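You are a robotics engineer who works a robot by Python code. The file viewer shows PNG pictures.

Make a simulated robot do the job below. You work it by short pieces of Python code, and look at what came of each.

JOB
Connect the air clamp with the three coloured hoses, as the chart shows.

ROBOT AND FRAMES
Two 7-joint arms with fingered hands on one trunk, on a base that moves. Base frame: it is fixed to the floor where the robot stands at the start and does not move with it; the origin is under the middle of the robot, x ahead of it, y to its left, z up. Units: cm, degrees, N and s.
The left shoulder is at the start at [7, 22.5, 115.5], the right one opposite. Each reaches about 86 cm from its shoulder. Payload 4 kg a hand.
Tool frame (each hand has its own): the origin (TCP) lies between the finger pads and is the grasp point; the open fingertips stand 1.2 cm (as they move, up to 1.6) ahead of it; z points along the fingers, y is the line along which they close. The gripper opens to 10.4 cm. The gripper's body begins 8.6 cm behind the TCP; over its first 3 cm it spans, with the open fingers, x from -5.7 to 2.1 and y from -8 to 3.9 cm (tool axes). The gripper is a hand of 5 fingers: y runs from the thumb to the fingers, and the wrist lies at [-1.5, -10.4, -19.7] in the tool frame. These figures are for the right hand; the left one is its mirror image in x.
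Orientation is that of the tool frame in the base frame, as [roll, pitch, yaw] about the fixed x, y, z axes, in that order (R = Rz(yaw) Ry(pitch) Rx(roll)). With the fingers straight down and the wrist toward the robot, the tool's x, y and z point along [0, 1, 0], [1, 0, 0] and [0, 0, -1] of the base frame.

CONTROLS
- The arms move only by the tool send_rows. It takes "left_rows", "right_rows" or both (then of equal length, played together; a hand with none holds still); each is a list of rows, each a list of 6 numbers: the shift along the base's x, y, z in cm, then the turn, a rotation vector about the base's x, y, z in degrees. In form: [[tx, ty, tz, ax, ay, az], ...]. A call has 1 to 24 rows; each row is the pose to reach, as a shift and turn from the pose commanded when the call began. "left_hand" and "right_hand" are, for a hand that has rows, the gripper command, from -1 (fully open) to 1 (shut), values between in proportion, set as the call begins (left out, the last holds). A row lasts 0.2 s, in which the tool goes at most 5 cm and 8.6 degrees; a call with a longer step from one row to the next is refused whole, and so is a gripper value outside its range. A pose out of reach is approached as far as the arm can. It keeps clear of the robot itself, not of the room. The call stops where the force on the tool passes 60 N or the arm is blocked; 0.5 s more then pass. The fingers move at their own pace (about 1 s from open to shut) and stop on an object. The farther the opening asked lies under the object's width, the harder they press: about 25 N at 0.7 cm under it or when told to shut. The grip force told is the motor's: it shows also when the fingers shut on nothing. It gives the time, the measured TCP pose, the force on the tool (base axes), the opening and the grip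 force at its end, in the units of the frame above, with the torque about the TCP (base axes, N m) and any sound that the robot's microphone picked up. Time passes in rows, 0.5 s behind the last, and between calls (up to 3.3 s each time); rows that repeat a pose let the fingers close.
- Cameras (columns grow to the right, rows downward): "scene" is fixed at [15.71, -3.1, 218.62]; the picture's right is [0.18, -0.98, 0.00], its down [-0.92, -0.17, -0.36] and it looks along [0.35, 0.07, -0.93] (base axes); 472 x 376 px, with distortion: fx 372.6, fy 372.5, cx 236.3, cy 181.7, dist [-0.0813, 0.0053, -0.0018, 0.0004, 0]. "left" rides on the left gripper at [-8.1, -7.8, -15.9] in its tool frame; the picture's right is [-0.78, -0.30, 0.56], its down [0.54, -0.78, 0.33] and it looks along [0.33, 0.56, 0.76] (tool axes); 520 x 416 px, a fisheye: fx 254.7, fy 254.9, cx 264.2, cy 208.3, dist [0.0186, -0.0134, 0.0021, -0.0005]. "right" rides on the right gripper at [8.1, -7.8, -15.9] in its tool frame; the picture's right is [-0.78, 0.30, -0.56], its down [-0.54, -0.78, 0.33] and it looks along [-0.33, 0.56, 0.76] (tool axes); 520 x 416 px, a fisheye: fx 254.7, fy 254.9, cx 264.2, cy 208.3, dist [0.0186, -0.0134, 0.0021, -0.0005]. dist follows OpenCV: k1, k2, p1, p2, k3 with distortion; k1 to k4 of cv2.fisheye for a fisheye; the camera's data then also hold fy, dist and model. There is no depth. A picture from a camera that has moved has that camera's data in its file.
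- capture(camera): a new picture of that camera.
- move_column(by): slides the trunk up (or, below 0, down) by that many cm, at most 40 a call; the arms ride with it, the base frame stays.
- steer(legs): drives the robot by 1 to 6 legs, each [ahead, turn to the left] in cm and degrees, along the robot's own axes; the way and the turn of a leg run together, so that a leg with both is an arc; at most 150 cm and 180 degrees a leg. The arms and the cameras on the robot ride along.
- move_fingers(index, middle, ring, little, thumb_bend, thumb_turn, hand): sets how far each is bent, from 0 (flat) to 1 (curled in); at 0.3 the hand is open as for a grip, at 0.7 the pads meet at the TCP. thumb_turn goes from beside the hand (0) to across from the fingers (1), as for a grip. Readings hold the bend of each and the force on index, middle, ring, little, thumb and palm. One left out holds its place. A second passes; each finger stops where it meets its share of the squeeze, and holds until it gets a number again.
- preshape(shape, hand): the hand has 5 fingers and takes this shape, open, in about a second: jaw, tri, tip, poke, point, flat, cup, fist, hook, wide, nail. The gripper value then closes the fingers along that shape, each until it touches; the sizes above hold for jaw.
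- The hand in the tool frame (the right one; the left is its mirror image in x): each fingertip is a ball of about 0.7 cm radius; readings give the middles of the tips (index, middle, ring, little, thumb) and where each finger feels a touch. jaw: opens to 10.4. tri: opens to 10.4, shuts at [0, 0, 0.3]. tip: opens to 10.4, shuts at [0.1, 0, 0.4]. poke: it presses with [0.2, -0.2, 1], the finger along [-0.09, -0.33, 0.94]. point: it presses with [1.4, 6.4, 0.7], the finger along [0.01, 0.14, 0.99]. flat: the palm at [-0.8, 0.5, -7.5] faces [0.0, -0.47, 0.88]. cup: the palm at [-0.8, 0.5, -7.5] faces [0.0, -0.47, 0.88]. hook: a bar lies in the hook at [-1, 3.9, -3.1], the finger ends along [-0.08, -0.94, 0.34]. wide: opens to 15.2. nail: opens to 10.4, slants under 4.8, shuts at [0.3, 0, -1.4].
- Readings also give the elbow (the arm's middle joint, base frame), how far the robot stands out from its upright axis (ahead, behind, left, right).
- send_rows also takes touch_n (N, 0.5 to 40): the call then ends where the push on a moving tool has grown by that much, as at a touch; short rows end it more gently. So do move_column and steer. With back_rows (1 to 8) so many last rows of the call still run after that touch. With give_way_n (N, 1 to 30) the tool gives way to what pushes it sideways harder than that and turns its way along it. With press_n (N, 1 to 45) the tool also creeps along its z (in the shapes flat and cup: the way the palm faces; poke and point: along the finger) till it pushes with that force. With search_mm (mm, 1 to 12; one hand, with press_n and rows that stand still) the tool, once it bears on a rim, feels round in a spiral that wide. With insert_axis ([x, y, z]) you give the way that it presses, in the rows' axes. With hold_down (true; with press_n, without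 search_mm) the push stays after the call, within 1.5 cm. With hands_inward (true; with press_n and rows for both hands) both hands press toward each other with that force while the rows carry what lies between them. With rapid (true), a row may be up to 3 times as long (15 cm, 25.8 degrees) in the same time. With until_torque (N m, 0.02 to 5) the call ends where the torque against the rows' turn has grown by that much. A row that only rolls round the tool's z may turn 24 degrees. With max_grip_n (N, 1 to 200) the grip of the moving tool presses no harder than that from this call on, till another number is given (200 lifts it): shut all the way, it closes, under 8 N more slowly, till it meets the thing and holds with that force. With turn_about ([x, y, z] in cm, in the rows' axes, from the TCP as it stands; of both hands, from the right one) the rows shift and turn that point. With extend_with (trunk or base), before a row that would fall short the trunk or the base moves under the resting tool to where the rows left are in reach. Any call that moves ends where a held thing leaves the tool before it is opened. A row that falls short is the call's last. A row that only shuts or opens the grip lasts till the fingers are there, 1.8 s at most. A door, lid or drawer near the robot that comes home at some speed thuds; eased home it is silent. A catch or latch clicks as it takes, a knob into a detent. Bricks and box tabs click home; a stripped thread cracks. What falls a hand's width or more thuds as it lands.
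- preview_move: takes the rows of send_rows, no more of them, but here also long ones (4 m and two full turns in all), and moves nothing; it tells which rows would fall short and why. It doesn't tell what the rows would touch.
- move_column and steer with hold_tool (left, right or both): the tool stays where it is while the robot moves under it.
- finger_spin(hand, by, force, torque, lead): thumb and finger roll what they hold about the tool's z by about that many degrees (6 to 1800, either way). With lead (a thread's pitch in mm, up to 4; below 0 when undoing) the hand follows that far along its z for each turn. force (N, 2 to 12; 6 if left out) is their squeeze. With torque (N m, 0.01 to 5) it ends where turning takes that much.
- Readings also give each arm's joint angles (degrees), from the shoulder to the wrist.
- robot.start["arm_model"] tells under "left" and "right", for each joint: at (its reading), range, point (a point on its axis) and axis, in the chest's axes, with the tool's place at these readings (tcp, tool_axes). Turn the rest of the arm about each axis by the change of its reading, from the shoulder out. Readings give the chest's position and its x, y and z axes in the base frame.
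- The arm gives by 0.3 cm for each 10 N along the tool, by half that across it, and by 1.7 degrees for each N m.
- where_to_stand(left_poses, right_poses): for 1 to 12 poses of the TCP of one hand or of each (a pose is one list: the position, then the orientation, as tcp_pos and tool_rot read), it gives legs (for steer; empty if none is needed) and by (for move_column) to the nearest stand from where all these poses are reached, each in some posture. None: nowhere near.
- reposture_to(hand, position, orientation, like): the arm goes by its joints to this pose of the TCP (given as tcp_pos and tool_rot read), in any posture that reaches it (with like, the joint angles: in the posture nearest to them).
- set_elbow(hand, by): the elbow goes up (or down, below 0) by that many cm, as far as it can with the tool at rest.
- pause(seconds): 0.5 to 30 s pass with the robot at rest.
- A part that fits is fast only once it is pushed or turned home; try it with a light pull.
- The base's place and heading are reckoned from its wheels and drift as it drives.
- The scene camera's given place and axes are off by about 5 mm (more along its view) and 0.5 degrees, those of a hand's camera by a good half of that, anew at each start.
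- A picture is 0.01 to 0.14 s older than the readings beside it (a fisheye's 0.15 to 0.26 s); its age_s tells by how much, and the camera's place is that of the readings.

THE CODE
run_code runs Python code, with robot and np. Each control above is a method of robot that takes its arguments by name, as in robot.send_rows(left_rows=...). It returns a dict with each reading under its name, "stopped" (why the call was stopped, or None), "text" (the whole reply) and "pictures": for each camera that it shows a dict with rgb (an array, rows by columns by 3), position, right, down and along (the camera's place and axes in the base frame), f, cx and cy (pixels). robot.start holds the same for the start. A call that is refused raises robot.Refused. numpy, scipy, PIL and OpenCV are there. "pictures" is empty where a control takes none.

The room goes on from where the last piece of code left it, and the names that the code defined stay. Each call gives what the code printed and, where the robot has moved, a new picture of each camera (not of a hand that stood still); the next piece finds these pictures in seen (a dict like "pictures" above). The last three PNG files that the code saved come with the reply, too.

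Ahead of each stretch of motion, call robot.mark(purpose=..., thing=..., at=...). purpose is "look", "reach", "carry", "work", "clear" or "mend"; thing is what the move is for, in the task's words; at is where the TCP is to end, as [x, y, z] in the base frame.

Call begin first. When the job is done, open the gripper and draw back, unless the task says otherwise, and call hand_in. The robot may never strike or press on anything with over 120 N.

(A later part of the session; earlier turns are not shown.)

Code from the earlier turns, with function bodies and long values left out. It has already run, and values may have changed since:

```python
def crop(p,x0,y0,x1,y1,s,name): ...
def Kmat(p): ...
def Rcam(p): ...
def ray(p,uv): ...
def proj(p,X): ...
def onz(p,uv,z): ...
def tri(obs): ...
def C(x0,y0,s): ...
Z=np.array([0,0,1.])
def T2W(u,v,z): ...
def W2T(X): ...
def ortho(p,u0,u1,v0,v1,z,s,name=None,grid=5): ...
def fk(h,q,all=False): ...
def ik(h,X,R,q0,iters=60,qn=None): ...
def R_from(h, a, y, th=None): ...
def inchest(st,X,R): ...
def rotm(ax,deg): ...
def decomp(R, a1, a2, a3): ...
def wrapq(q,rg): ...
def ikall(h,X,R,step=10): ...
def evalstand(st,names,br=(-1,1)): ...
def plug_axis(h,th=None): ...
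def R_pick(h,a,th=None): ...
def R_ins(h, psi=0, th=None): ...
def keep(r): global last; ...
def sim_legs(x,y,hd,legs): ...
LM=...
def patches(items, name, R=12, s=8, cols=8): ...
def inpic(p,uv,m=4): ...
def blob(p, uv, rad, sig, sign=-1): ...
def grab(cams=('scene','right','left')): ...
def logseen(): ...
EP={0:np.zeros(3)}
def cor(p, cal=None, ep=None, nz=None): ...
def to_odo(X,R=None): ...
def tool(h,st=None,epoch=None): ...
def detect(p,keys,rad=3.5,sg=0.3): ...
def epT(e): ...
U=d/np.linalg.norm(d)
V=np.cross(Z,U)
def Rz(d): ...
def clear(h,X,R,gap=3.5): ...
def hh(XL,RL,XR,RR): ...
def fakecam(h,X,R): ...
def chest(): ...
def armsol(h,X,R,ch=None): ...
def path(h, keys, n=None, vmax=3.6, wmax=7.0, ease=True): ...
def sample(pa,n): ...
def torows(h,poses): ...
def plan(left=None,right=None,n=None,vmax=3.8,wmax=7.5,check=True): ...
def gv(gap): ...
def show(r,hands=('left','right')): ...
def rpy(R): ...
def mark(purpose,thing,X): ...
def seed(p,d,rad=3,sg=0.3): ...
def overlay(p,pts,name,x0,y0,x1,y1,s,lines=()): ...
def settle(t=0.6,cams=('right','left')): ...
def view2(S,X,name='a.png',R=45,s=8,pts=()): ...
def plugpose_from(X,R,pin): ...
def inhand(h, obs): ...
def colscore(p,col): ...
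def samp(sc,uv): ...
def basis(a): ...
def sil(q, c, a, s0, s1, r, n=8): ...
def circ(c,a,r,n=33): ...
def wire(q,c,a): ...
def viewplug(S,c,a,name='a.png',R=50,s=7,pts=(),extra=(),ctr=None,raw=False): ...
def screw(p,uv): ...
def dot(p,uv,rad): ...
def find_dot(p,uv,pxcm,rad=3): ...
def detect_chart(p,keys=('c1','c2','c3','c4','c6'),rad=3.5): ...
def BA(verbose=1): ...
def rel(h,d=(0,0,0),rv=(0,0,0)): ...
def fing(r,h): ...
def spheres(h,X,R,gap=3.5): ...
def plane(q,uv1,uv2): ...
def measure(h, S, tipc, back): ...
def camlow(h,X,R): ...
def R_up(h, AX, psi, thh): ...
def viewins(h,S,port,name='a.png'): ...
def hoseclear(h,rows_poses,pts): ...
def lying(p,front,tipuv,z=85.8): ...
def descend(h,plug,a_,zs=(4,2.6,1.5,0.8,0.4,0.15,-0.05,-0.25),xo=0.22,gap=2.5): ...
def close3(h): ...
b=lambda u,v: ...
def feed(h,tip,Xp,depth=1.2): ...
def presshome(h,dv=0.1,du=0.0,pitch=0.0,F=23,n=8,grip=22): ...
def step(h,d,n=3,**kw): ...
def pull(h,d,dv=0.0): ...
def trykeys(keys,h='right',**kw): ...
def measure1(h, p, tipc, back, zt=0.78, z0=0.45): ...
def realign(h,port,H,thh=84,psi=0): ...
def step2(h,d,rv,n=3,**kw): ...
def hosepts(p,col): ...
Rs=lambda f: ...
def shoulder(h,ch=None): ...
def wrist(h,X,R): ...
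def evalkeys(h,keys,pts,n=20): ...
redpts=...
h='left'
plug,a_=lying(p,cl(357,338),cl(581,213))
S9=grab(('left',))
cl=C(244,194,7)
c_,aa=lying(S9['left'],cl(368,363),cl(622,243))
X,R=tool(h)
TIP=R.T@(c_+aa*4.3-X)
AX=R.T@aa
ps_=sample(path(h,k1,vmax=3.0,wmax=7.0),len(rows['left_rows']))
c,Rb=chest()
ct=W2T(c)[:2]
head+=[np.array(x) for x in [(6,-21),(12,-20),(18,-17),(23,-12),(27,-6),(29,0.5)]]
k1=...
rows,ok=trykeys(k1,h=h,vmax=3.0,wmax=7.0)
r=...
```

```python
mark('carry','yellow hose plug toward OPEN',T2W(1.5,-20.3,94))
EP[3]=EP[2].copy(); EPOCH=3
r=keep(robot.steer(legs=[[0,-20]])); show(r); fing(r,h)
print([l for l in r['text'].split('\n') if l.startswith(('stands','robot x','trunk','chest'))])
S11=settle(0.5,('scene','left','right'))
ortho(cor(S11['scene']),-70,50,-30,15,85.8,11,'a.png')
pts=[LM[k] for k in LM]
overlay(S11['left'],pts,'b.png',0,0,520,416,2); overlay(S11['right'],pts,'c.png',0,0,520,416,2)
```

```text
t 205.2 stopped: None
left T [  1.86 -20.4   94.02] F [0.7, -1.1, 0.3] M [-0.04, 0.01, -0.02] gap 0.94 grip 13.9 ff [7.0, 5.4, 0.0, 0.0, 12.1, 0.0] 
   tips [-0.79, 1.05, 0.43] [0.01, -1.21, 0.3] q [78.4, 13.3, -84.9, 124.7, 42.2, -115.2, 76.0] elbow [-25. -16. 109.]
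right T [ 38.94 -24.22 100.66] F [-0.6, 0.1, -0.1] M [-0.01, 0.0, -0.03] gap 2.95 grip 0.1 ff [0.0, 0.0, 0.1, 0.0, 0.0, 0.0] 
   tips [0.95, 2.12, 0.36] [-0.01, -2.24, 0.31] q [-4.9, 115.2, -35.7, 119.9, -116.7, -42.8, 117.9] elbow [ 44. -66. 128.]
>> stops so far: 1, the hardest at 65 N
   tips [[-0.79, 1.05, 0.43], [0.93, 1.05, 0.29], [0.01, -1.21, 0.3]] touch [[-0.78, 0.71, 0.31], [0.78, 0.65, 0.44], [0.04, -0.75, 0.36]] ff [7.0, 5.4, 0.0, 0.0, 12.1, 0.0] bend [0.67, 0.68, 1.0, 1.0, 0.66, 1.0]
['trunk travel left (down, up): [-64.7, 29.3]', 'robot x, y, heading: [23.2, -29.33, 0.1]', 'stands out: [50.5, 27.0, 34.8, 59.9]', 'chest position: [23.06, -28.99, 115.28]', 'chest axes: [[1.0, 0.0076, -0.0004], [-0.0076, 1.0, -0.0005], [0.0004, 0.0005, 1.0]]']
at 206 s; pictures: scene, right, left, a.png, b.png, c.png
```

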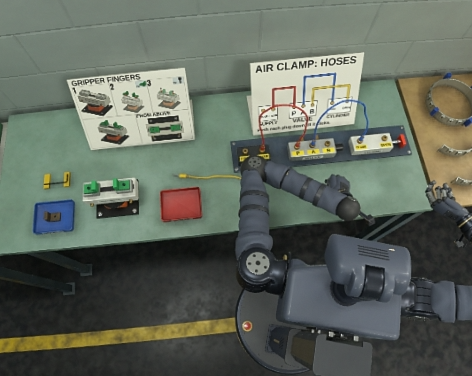

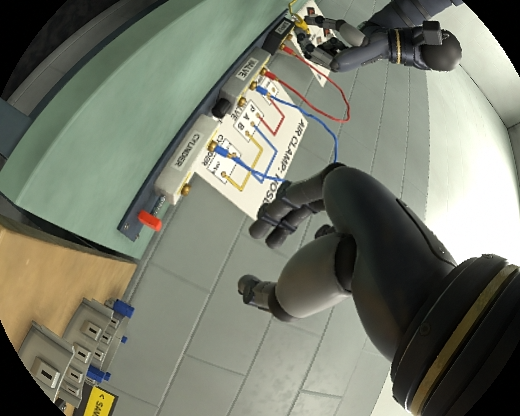

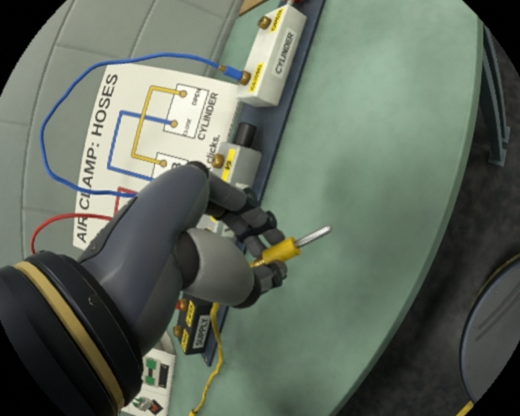

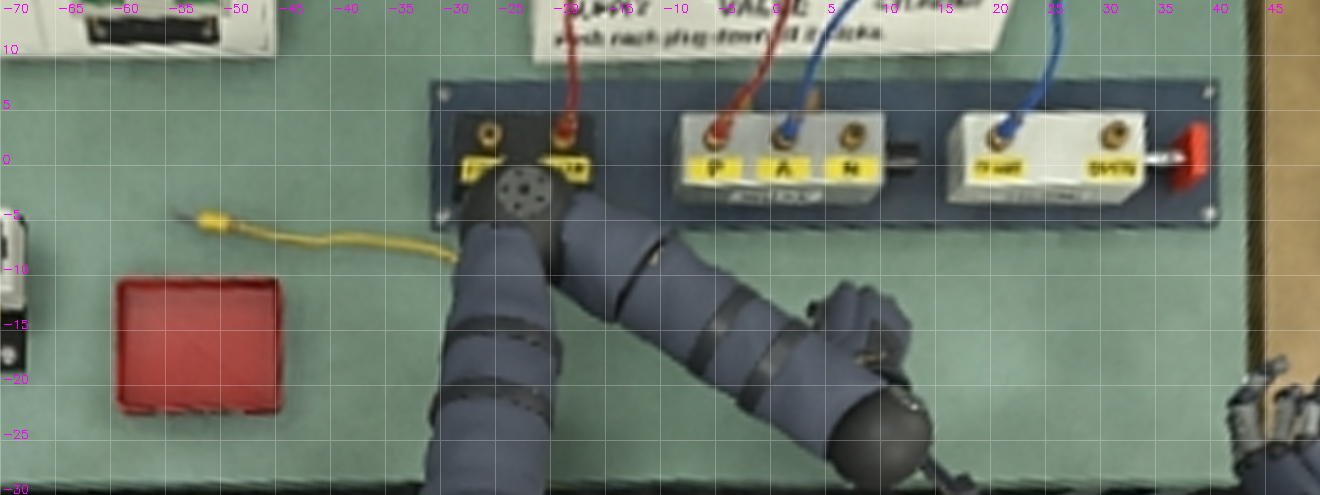

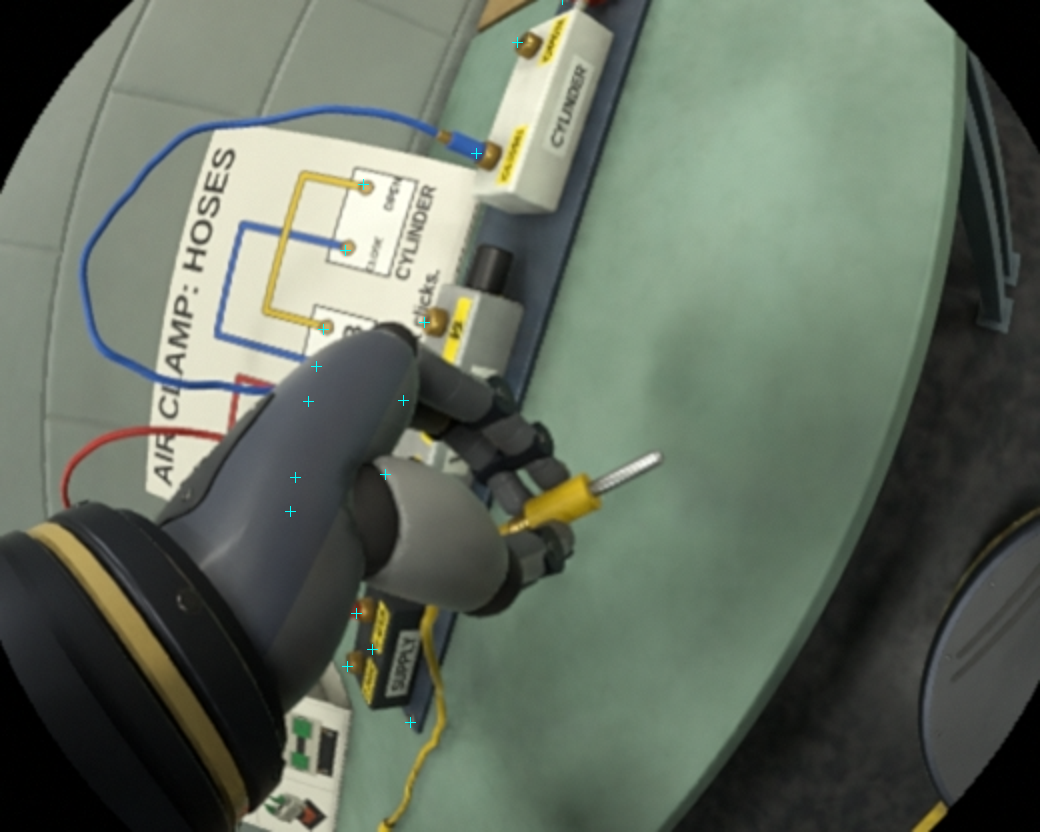

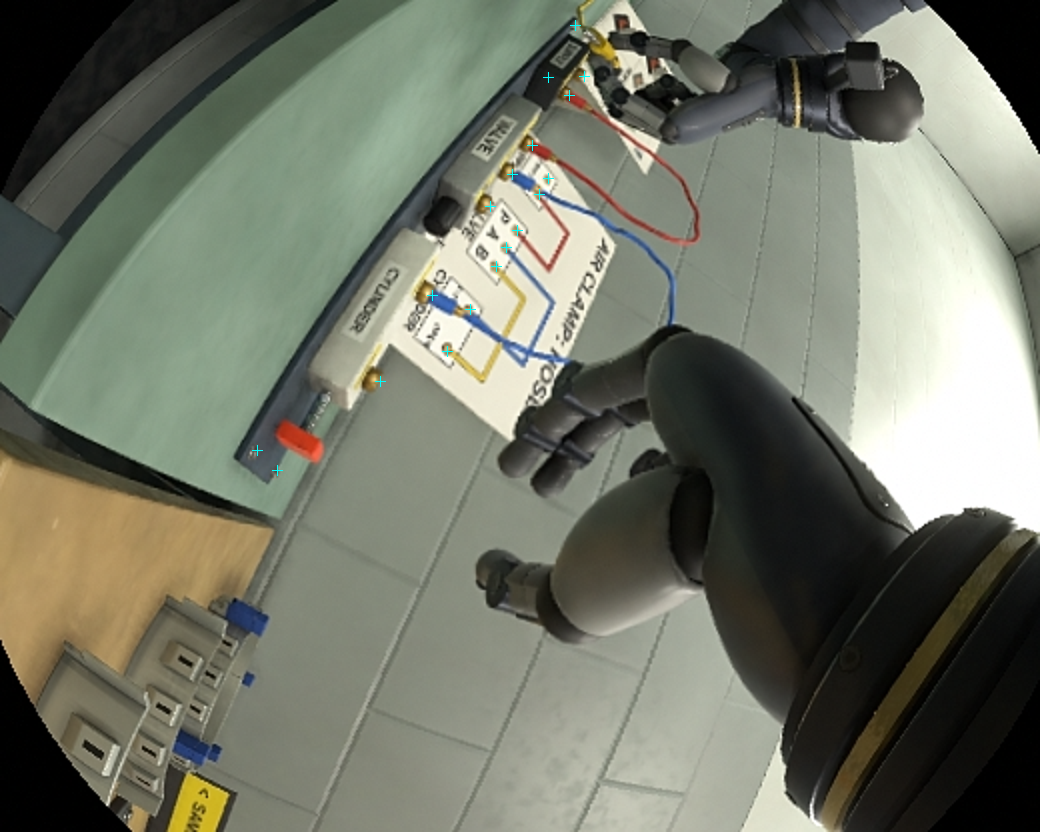

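```python
it=detect_chart(S11['right'],('c3','c4'))+detect_chart(S11['left'],('c6',))+detect(S11['right'],['sFR'])
print([(i[2],(np.array(i[3][0])-i[3][1]).round(1)) for i in it])
BA(1)
view2({'left':S11['left']},tool(h)[0]+tool(h)[1]@(TIP*0.5),R=35,s=10)
port=LM['open']
Ri=R_up(h,AX,12,83); Xi=port+Z*1.2-Ri@TIP
k2=[(T2W(11,-21.5,95),R_ins(h,-45,32)),(T2W(20,-18.5,97),R_ins(h,-25,50)),(T2W(26,-10,99),R_ins(h,0,68)),(T2W(28.3,-3,99.2),R_ins(h,10,78)),(Xi,Ri)]
rows,ok=trykeys(k2,h=h,vmax=3.0,wmax=7.0)
ps_=sample(path(h,k2,vmax=3.0,wmax=7.0),len(rows['left_rows']))
bluepts=[(19.07,0.55,92),(19.07,0.55,96),(20,1,101),(20,2,107),(16,3,113),(8,4,114),(2,2,106),(0.5,1,100),(0.1,0.45,92)]
print(hoseclear(h,ps_,bluepts)); print([round(float(camlow(h,*p)),1) for p in ps_]); print([W2T(p[0]+p[1]@TIP).round(1).tolist() for p in ps_])
print(armsol(h,Xi,Ri),armsol(h,Xi-Z*4.5,Ri))
```

```text
[('155 c3', array([-0.2,  0.7])), ('155 c4', array([-0.7,  0.2])), ('154 c6', array([ 1.5, -1.1])), ('155 sFR', array([-1.9,  1.5]))]
ep [ 0.69 -0.05 -0.52]
147 left 3 rms 0.35 max 0.73 sFL [ 0.05  0.04 -0.03 -0.05  0.08  0.02]
154 left 1 rms 0.21 max 0.23 c6 [-0.01 -0.01 -0.01  0.04 -0.05 -0.  ]
155 right 3 rms 0.22 max 0.31 c3 [ 0.01 -0.    0.    0.02  0.04  0.01]
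left 154 origin 263 208 scale 10
left clear {'table': (3.9, 14), 'cyl': (5.6, 9)}
n 17 hand-hand 5.4
every row is in reach
[16.7 17.8 19.4 19.  18.9 18.  17.1 16.3 15.5 14.6 12.9 10.8  8.5  6.7  5.4  4.7  4.6]
[105.2, 104.7, 104.1, 103.4, 102.4, 101.5, 100.6, 99.8, 98.9, 98.1, 97.3, 96.4, 95.1, 93.8, 92.4, 90.1, 89.0]
[[6.3, -23.3, 91.4], [8.5, -23.9, 91.4], [11.0, -24.3, 91.4], [13.5, -24.5, 91.5], [15.6, -24.2, 91.7], [17.7, -23.4, 91.9], [19.5, -22.2, 92.3], [20.9, -20.7, 92.6], [22.1, -18.9, 92.9], [23.4, -16.8, 93.3], [24.5, -14.5, 93.7], [25.4, -11.9, 93.9], [26.2, -8.8, 94.0], [27.1, -5.6, 94.0], [28.1, -2.4, 94.0], [28.8, -0.3, 93.0], [29.0, 0.6, 92.4]]
(19, array([ 73.,  -3., -93.,  69., -19., -41.,  15.]), array([-17., -17., 105.]), array([ 15., -16., 101.])) (18, array([ 67.,  -5., -93.,  64., -28., -39.,  20.]), array([-16., -18., 102.]), array([ 15., -16.,  96.]))
at 206 s; pictures: scene, a.png
```

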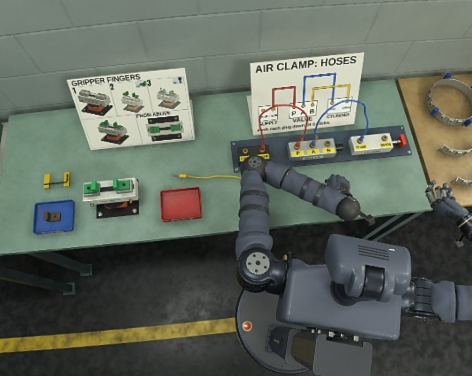

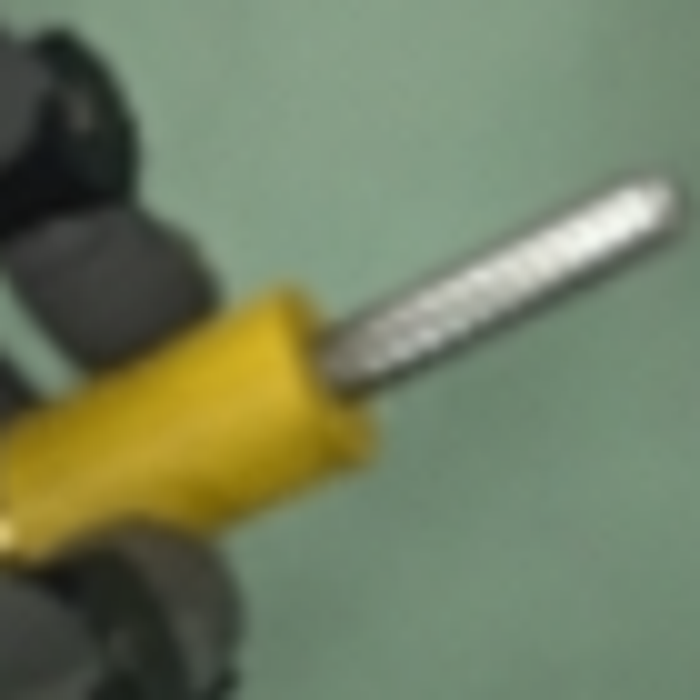

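```python
Xi=port+Z*1.3-Ri@TIP; k2[-1]=(Xi,Ri)
rows,ok=trykeys(k2,h=h,vmax=3.0,wmax=7.0)
if ok:
    mark('carry','yellow hose plug to OPEN',Xi)
    r=keep(robot.send_rows(**rows)); show(r,[h]); fing(r,h)
    S12=settle(0.8,('left','right'))
    it=detect_chart(S12['right'],('c3','c4'))+detect(S12['right'],['sFR'])
    BA(1); viewins(h,S12,LM['open']); ortho(cor(grab(('scene',))['scene']),-40,50,-30,15,85.8,14,'b.png')
```

```text
left clear {'table': (4.0, 14), 'cyl': (5.7, 9)}
n 17 hand-hand 5.4
every row is in reach
t 209.7 stopped: None
left T [29.01  0.1  97.52] F [0.6, -1.0, 0.1] M [-0.03, 0.02, 0.05] gap 0.77 grip 13.5 ff [6.9, 5.9, 0.1, 0.0, 12.8, 0.1] 
   tips [-0.89, 1.16, 0.32] [-0.09, -1.2, 0.33] q [72.5, -3.1, -92.6, 69.2, -19.6, -41.4, 14.9] elbow [-16. -19. 105.]
>> left joints allow a turn about the tool's z of: [60.0, -60.0]
>> stops so far: 1, the hardest at 65 N
   tips [[-0.89, 1.16, 0.32], [1.0, 0.98, 0.42], [-0.09, -1.2, 0.33]] touch [[-0.9, 0.76, 0.56], [0.79, 0.44, 0.35], [-0.19, -0.69, 0.47]] ff [6.9, 5.9, 0.1, 0.0, 12.8, 0.1] bend [0.66, 0.68, 1.0, 1.0, 0.67, 1.0]
ep [ 0.69 -0.01 -0.63]
154 left 1 rms 0.22 max 0.23 c6 [-0.01 -0.01 -0.01  0.04 -0.05 -0.  ]
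155 right 3 rms 0.23 max 0.38 c3 [ 0.01 -0.   -0.    0.02  0.04  0.  ]
157 right 3 rms 0.22 max 0.37 c4 [ 0.01 -0.    0.   -0.02  0.03  0.02]
left 156 origin 298 195 scale 10
right 157 origin 160 159 scale 10
at 211 s; pictures: scene, left, a.png, b.png
```

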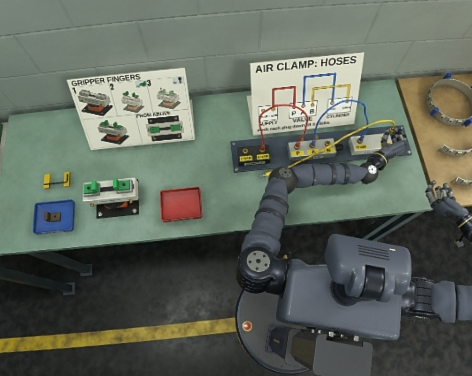

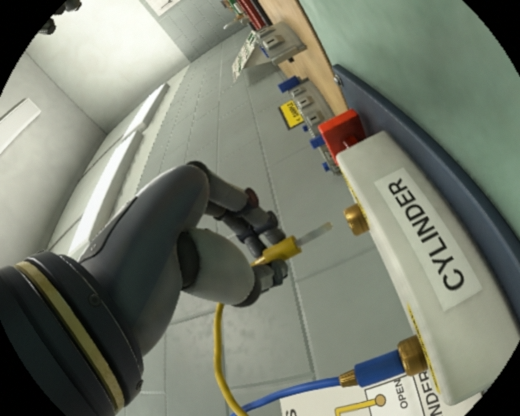

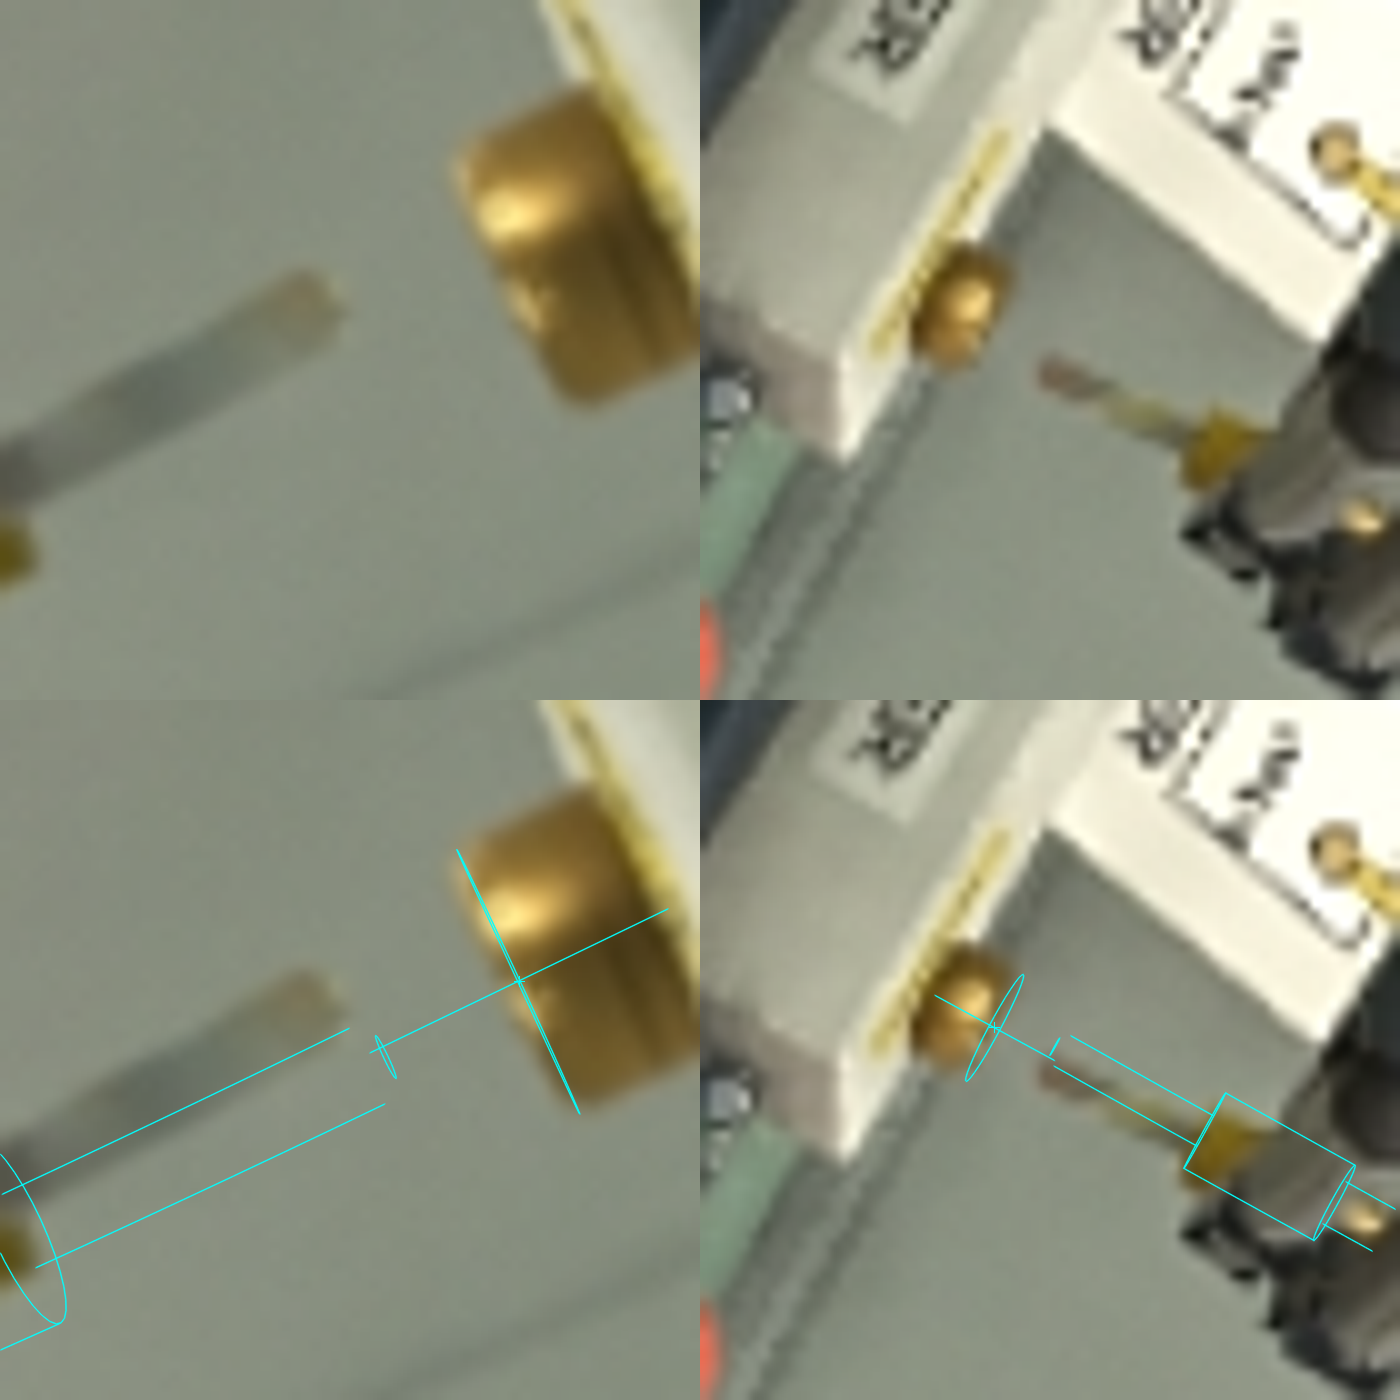

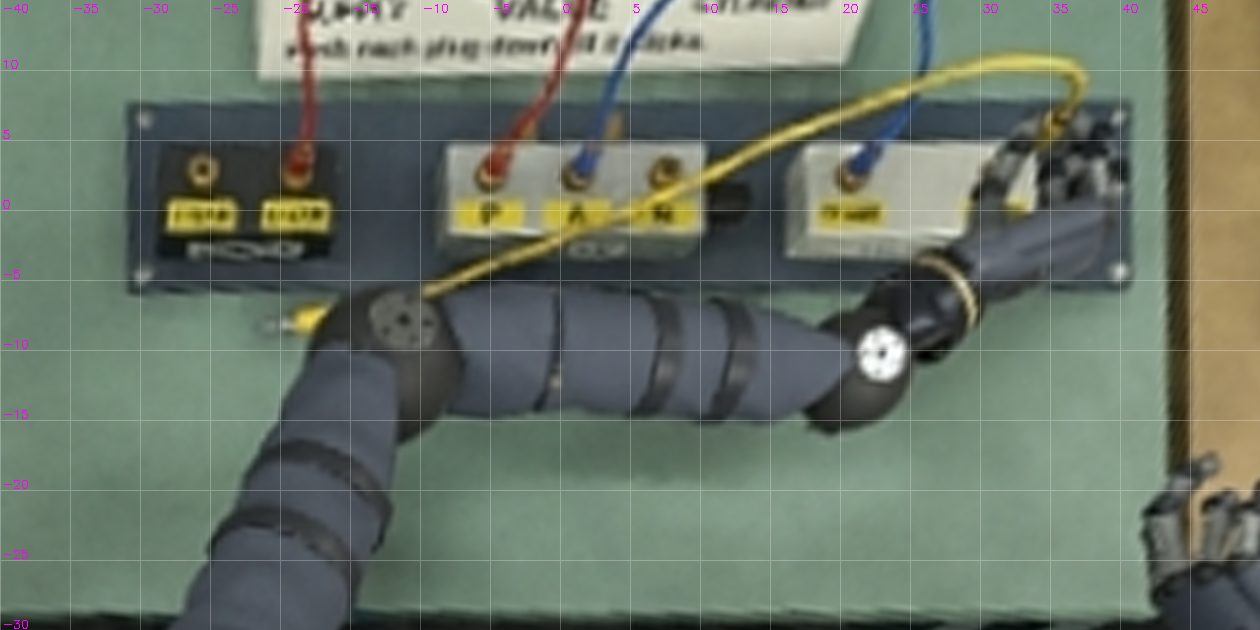

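```python
cl=C(298,195,10); cr=C(160,159,10)
tip,ax_,T1,A1=measure(h,S12,{'left':cl(305,310),'right':cr(354,373)},{'left':cl(20,470),'right':cr(485,438)})
measure1(h,S12['left'],cl(305,310),cl(20,470))
Xp,e=tri([(cor(S12['left']),cl(511,284)),(cor(S12['right']),cr(290,322))]); print('port',W2T(Xp),e,W2T(LM['open']),'off',W2T(tip)-W2T(Xp))
X,R=tool(h); print('pitch',np.degrees(np.arccos(-R[2,2])))
q=S12['right']; crop(q,185,185,235,225,20,'a.png')
```

```text
tip T [29.35  0.21 92.35] res [ 0.26 -0.17  0.7   0.24] lean (U,V) deg [ 3.03 -3.07] tool tip [-5.04  0.14  0.78] tool axis [-1.   -0.    0.08] theta 85.4
tool tip [-5.02  0.15  0.81] axis [-1.   -0.01  0.07] tip T [29.36  0.24 92.37] lean [ 2.68 -3.55]
port [28.98  0.55 91.22] [ 0.27 -0.17  0.73  0.31] [29.02  0.62 91.19] off [ 0.36 -0.34  1.13]
pitch 83.00162962705842
at 211 s; pictures: a.png
```

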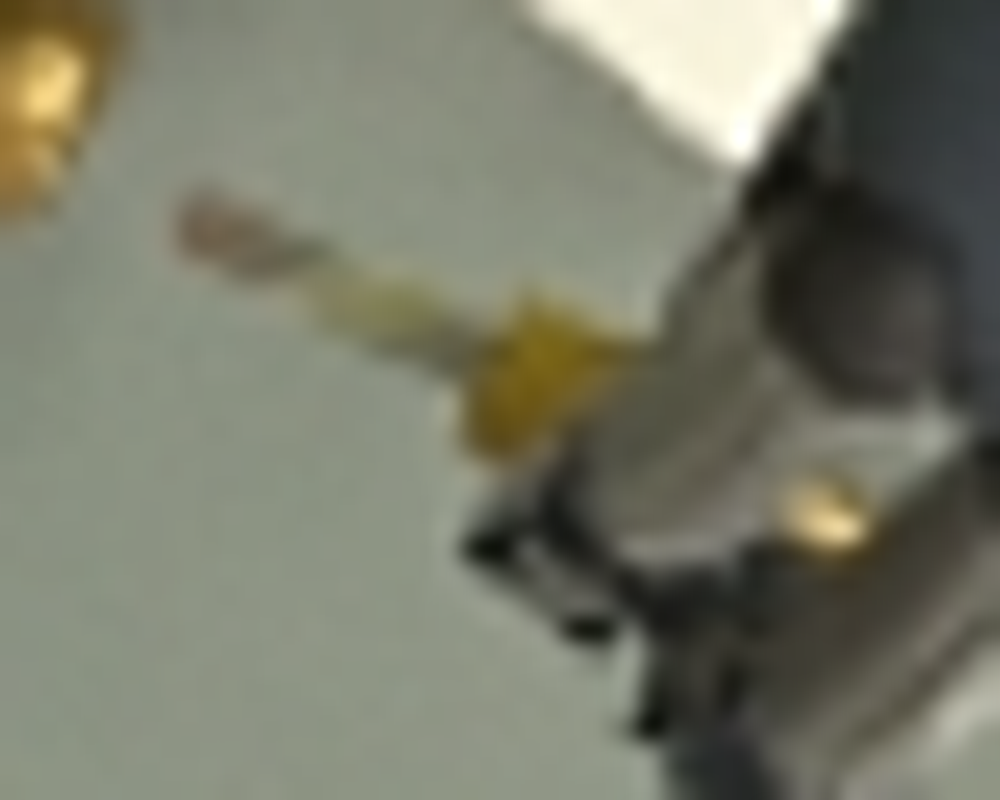

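```python
TIP=np.array([-5.03,0.14,0.79]); AX=np.array([-1,-0.005,0.08]); AX/=np.linalg.norm(AX)
port=Xp.copy()
mark('work','yellow hose plug into OPEN',port+Z*2.0)
realign(h,port,0.55,thh=84,psi=12)
S13=settle(0.6,('left','right')); viewins(h,S13,port); print(camlow(h,*tool(h)))
```

```text
move [-0.08  0.18 -0.58] [1.73 3.27 0.09]
t 211.4 stopped: None
left T [28.99  0.42 96.92] F [-0.1, -1.2, 0.1] M [0.0, 0.01, 0.0] gap 0.77 grip 14.0 ff [6.9, 6.0, 0.1, 0.1, 12.8, 0.1] 
   tips [-0.89, 1.16, 0.32] [-0.09, -1.2, 0.33] q [73.3, -3.7, -94.1, 67.9, -17.7, -41.1, 12.1] elbow [-16. -19. 106.]
>> left joints allow a turn about the tool's z of: [60.0, -60.0]
>> stops so far: 1, the hardest at 65 N
   tips [[-0.89, 1.16, 0.32], [1.0, 0.98, 0.42], [-0.09, -1.2, 0.33]] touch [[-0.86, 0.63, 0.48], [0.79, 0.46, 0.38], [-0.05, -0.69, 0.33]] ff [6.9, 6.0, 0.1, 0.1, 12.8, 0.1] bend [0.66, 0.68, 1.0, 1.0, 0.67, 1.0]
left 159 origin 287 192 scale 10
right 160 origin 160 159 scale 10
88.55530964260416
at 212 s; pictures: scene, left, a.png
```

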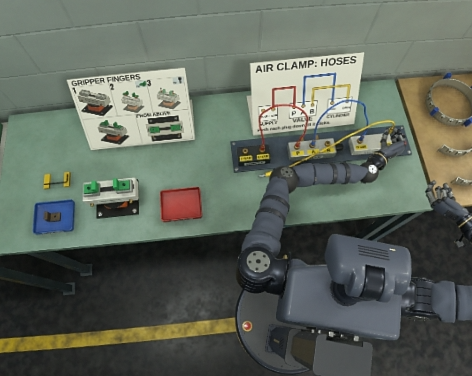

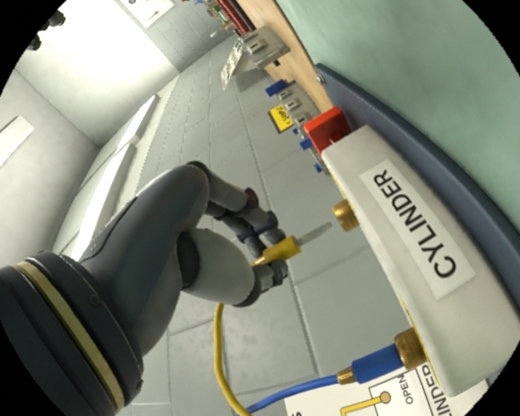

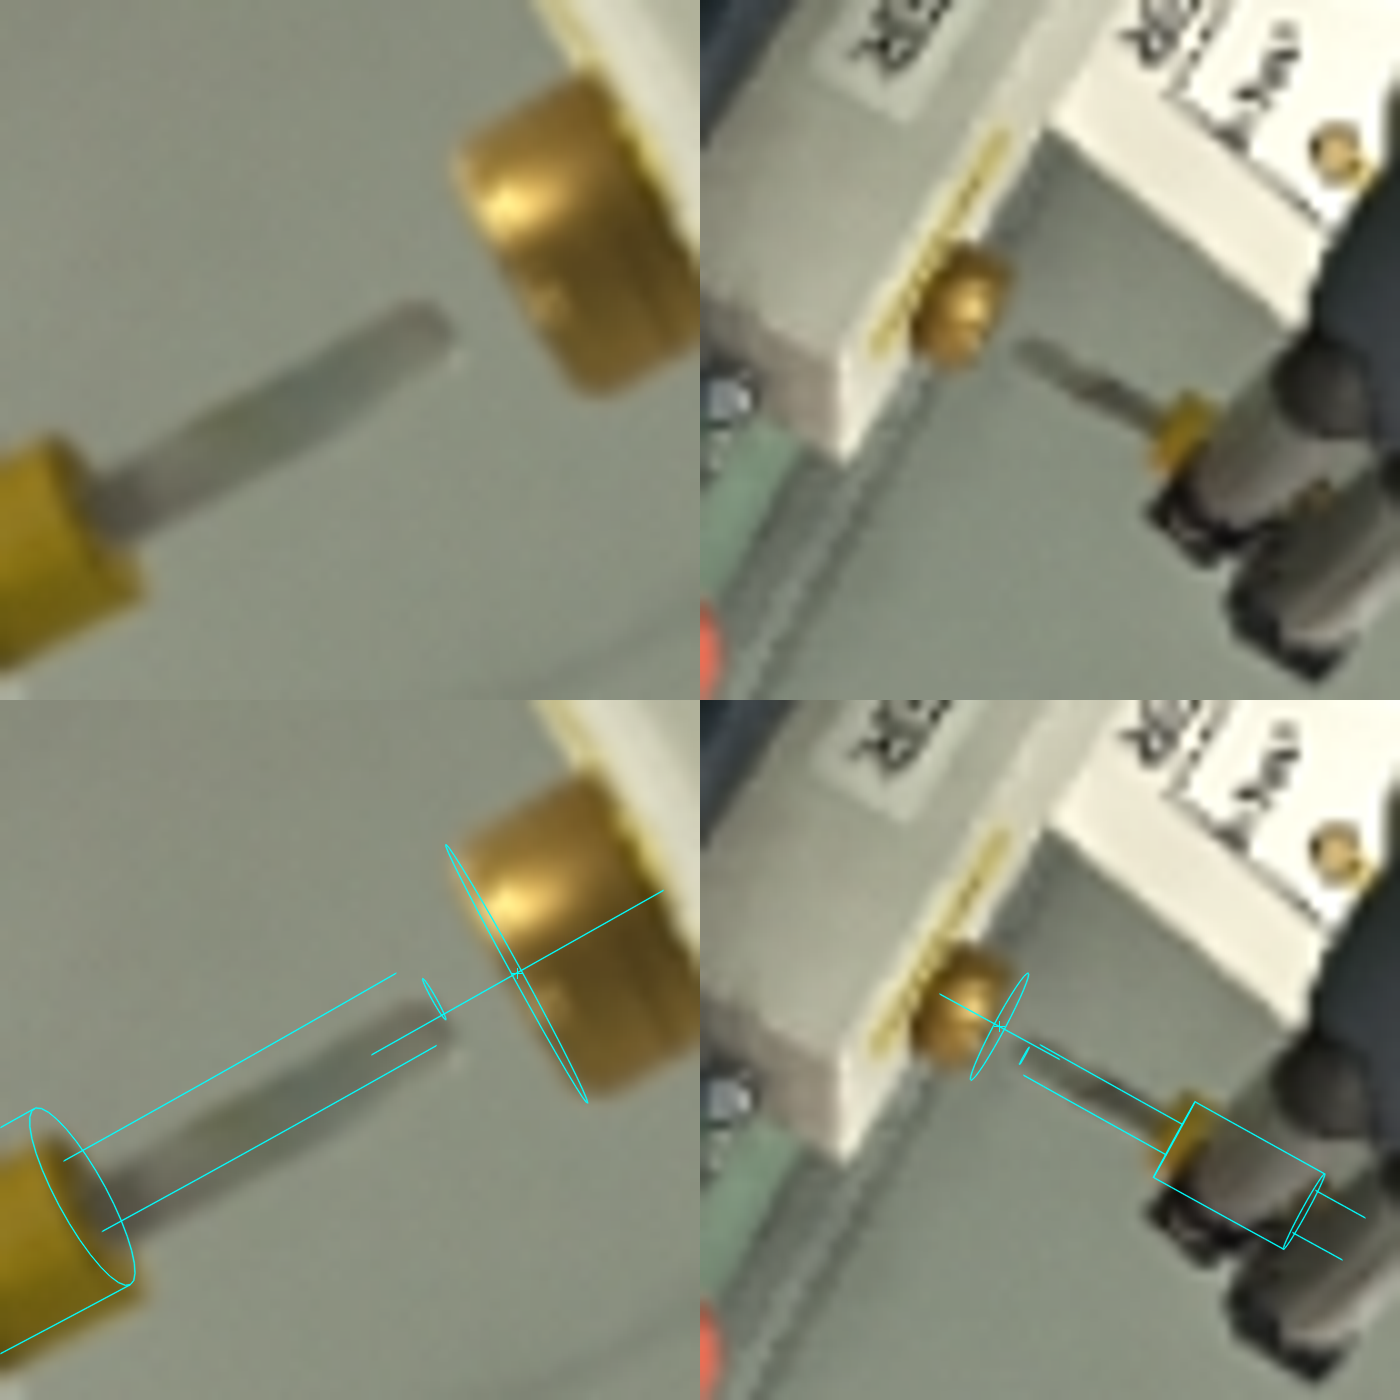

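```python
r=feed(h,port+U*0.05+V*0.05+Z*0.55,port,depth=1.9)
S3=settle(0.5,('left','right'))
viewins(h,S3,port)
```

```text
t 214.1 stopped: stopped in row 7 (left hand): the force on the tool changed by as much as was asked; the commanded pose now lies on the row's line, as far along as the tool got
left T [28.98  0.33 95.12] F [0.0, 0.4, -0.4] M [0.0, 0.02, -0.03] gap 0.73 grip 14.2 ff [7.0, 6.0, 0.1, 0.1, 13.4, 0.0] 
   tips [-0.92, 1.1, 0.35] [-0.09, -1.2, 0.33] q [71.0, -4.3, -94.0, 66.1, -20.8, -40.3, 13.4] elbow [-16. -19. 105.]
>> left joints allow a turn about the tool's z of: [60.0, -50.0]
>> stops so far: 1, the hardest at 65 N
>> stopped in row 7 (left hand): the force on the tool changed by as much as was asked; the commanded pose now lies on the row's line, as far along as the tool got
   tips [[-0.92, 1.1, 0.35], [1.0, 0.98, 0.42], [-0.09, -1.2, 0.33]] touch [[-0.92, 0.7, 0.51], [0.83, 0.46, 0.41], [-0.09, -0.71, 0.48]] ff [7.0, 6.0, 0.1, 0.1, 13.4, 0.0] bend [0.66, 0.68, 1.0, 1.0, 0.67, 1.0]
tip [ 0.21 -0.01 -1.19] cam 86.77671813465288
left 161 origin 265 206 scale 10
right 162 origin 160 159 scale 10
at 215 s; pictures: scene, left, a.png
```

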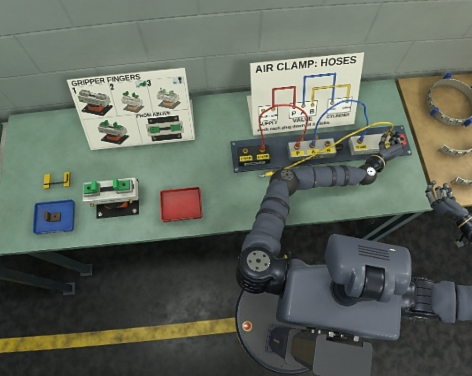

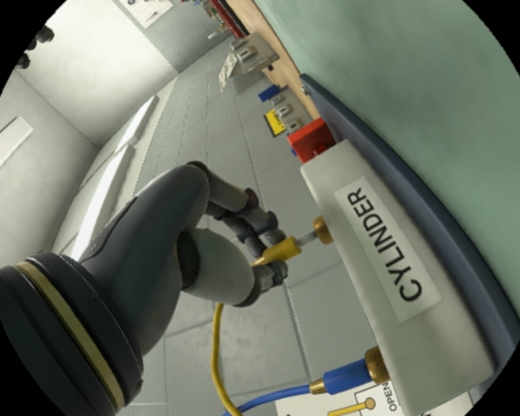

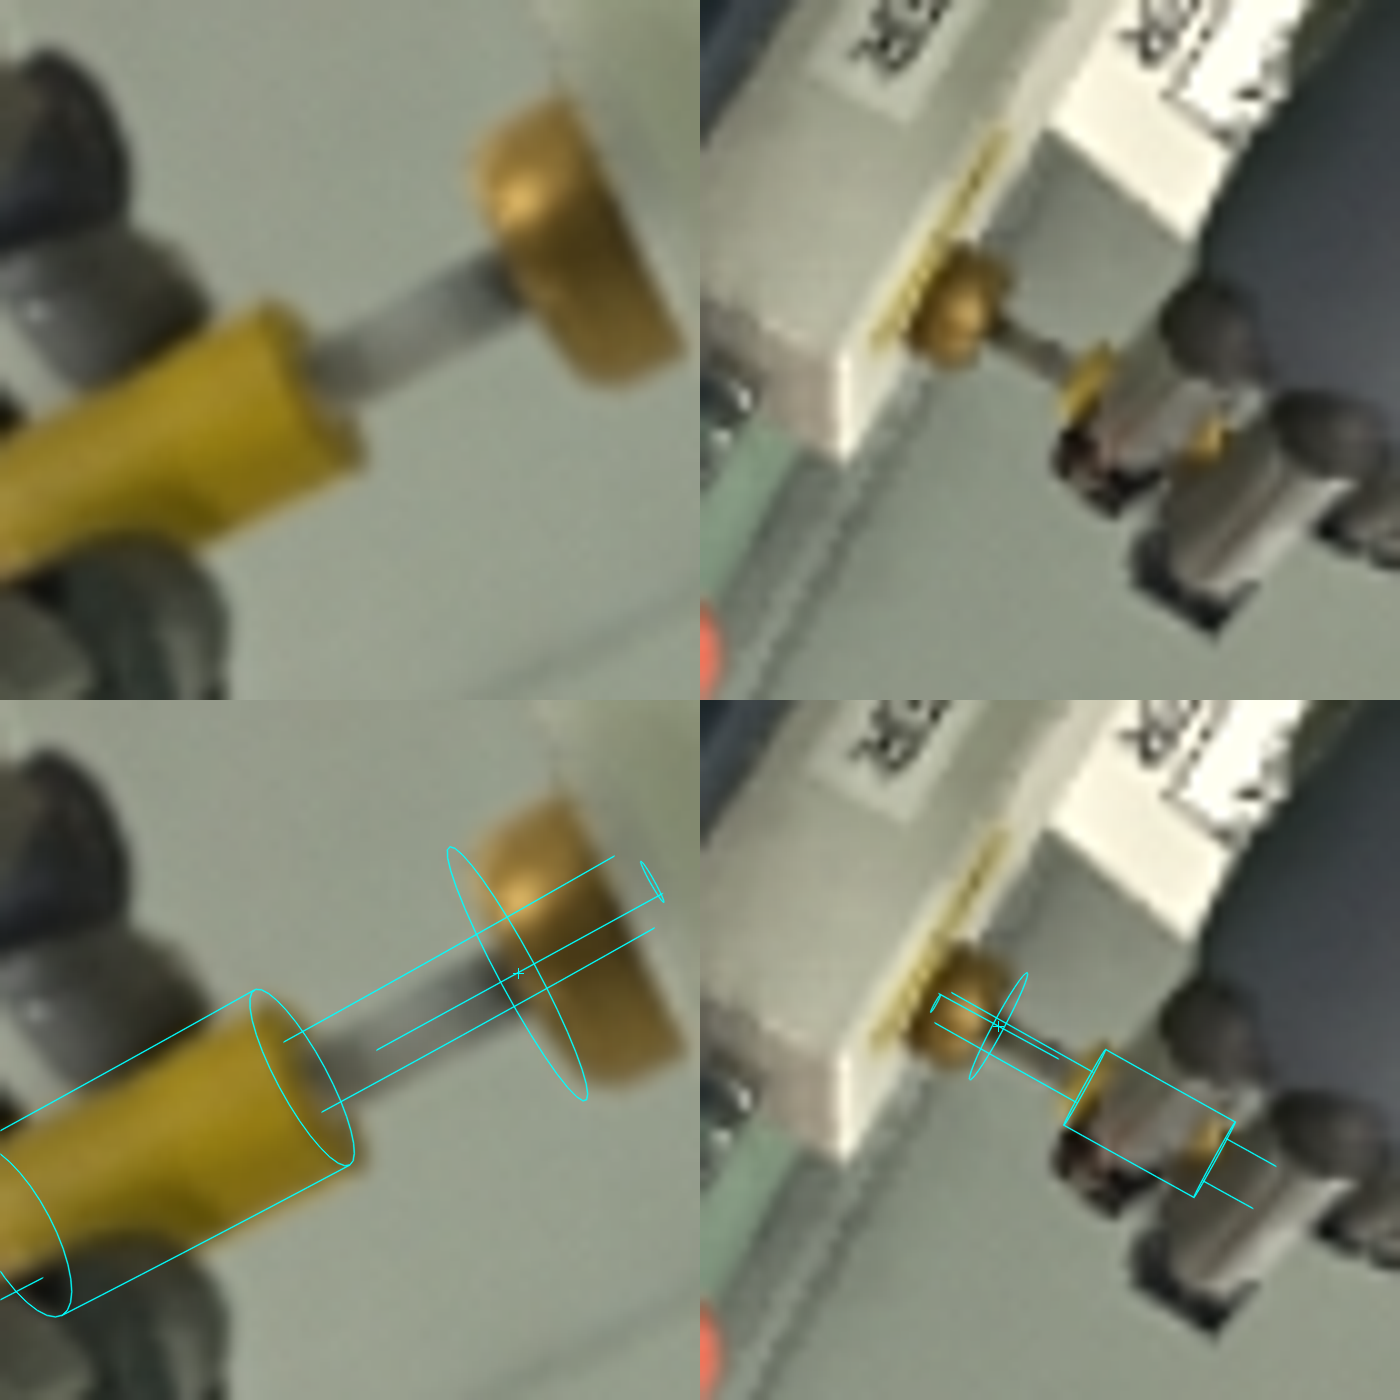

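```python
X,R=tool(h); yh=R[:,1]*[1,1,0]; yh/=np.linalg.norm(yh); zh=np.cross(Z,yh)
r=step2(h,-Z*2.1,-yh*1.5,n=5,left_hand=1,max_grip_n=200)
S3=grab(('left','right'))
viewins(h,S3,port)
```

```text
t 216.1 stopped: None
left T [29.    0.28 93.71] F [-2.5, -0.6, 14.2] M [-0.13, -0.09, 0.0] gap 0.54 grip 24.7 ff [10.9, 26.1, 0.0, 0.0, 26.7, 0.0] 
   tips [-0.79, 1.17, 0.44] [-0.09, -1.2, 0.33] q [69.0, -4.8, -93.5, 64.1, -23.3, -38.9, 15.0] elbow [-16. -20. 104.]
>> left joints allow a turn about the tool's z of: [60.0, -50.0]
>> stops so far: 1, the hardest at 65 N
   tips [[-0.79, 1.17, 0.44], [0.54, 0.96, 0.35], [-0.09, -1.2, 0.33]] touch [[-0.85, 0.64, 0.45], [0.41, 0.57, 0.41], [-0.14, -0.82, 0.36]] ff [10.9, 26.1, 0.0, 0.0, 26.7, 0.0] bend [0.67, 0.69, 1.0, 1.0, 0.67, 1.0]
   mean F (U,V,Z) [ 0.04 -2.   13.52] camlow 85.48054154813941
left 163 origin 249 214 scale 10
right 164 origin 159 159 scale 10
at 216 s; pictures: scene, left, a.png
```

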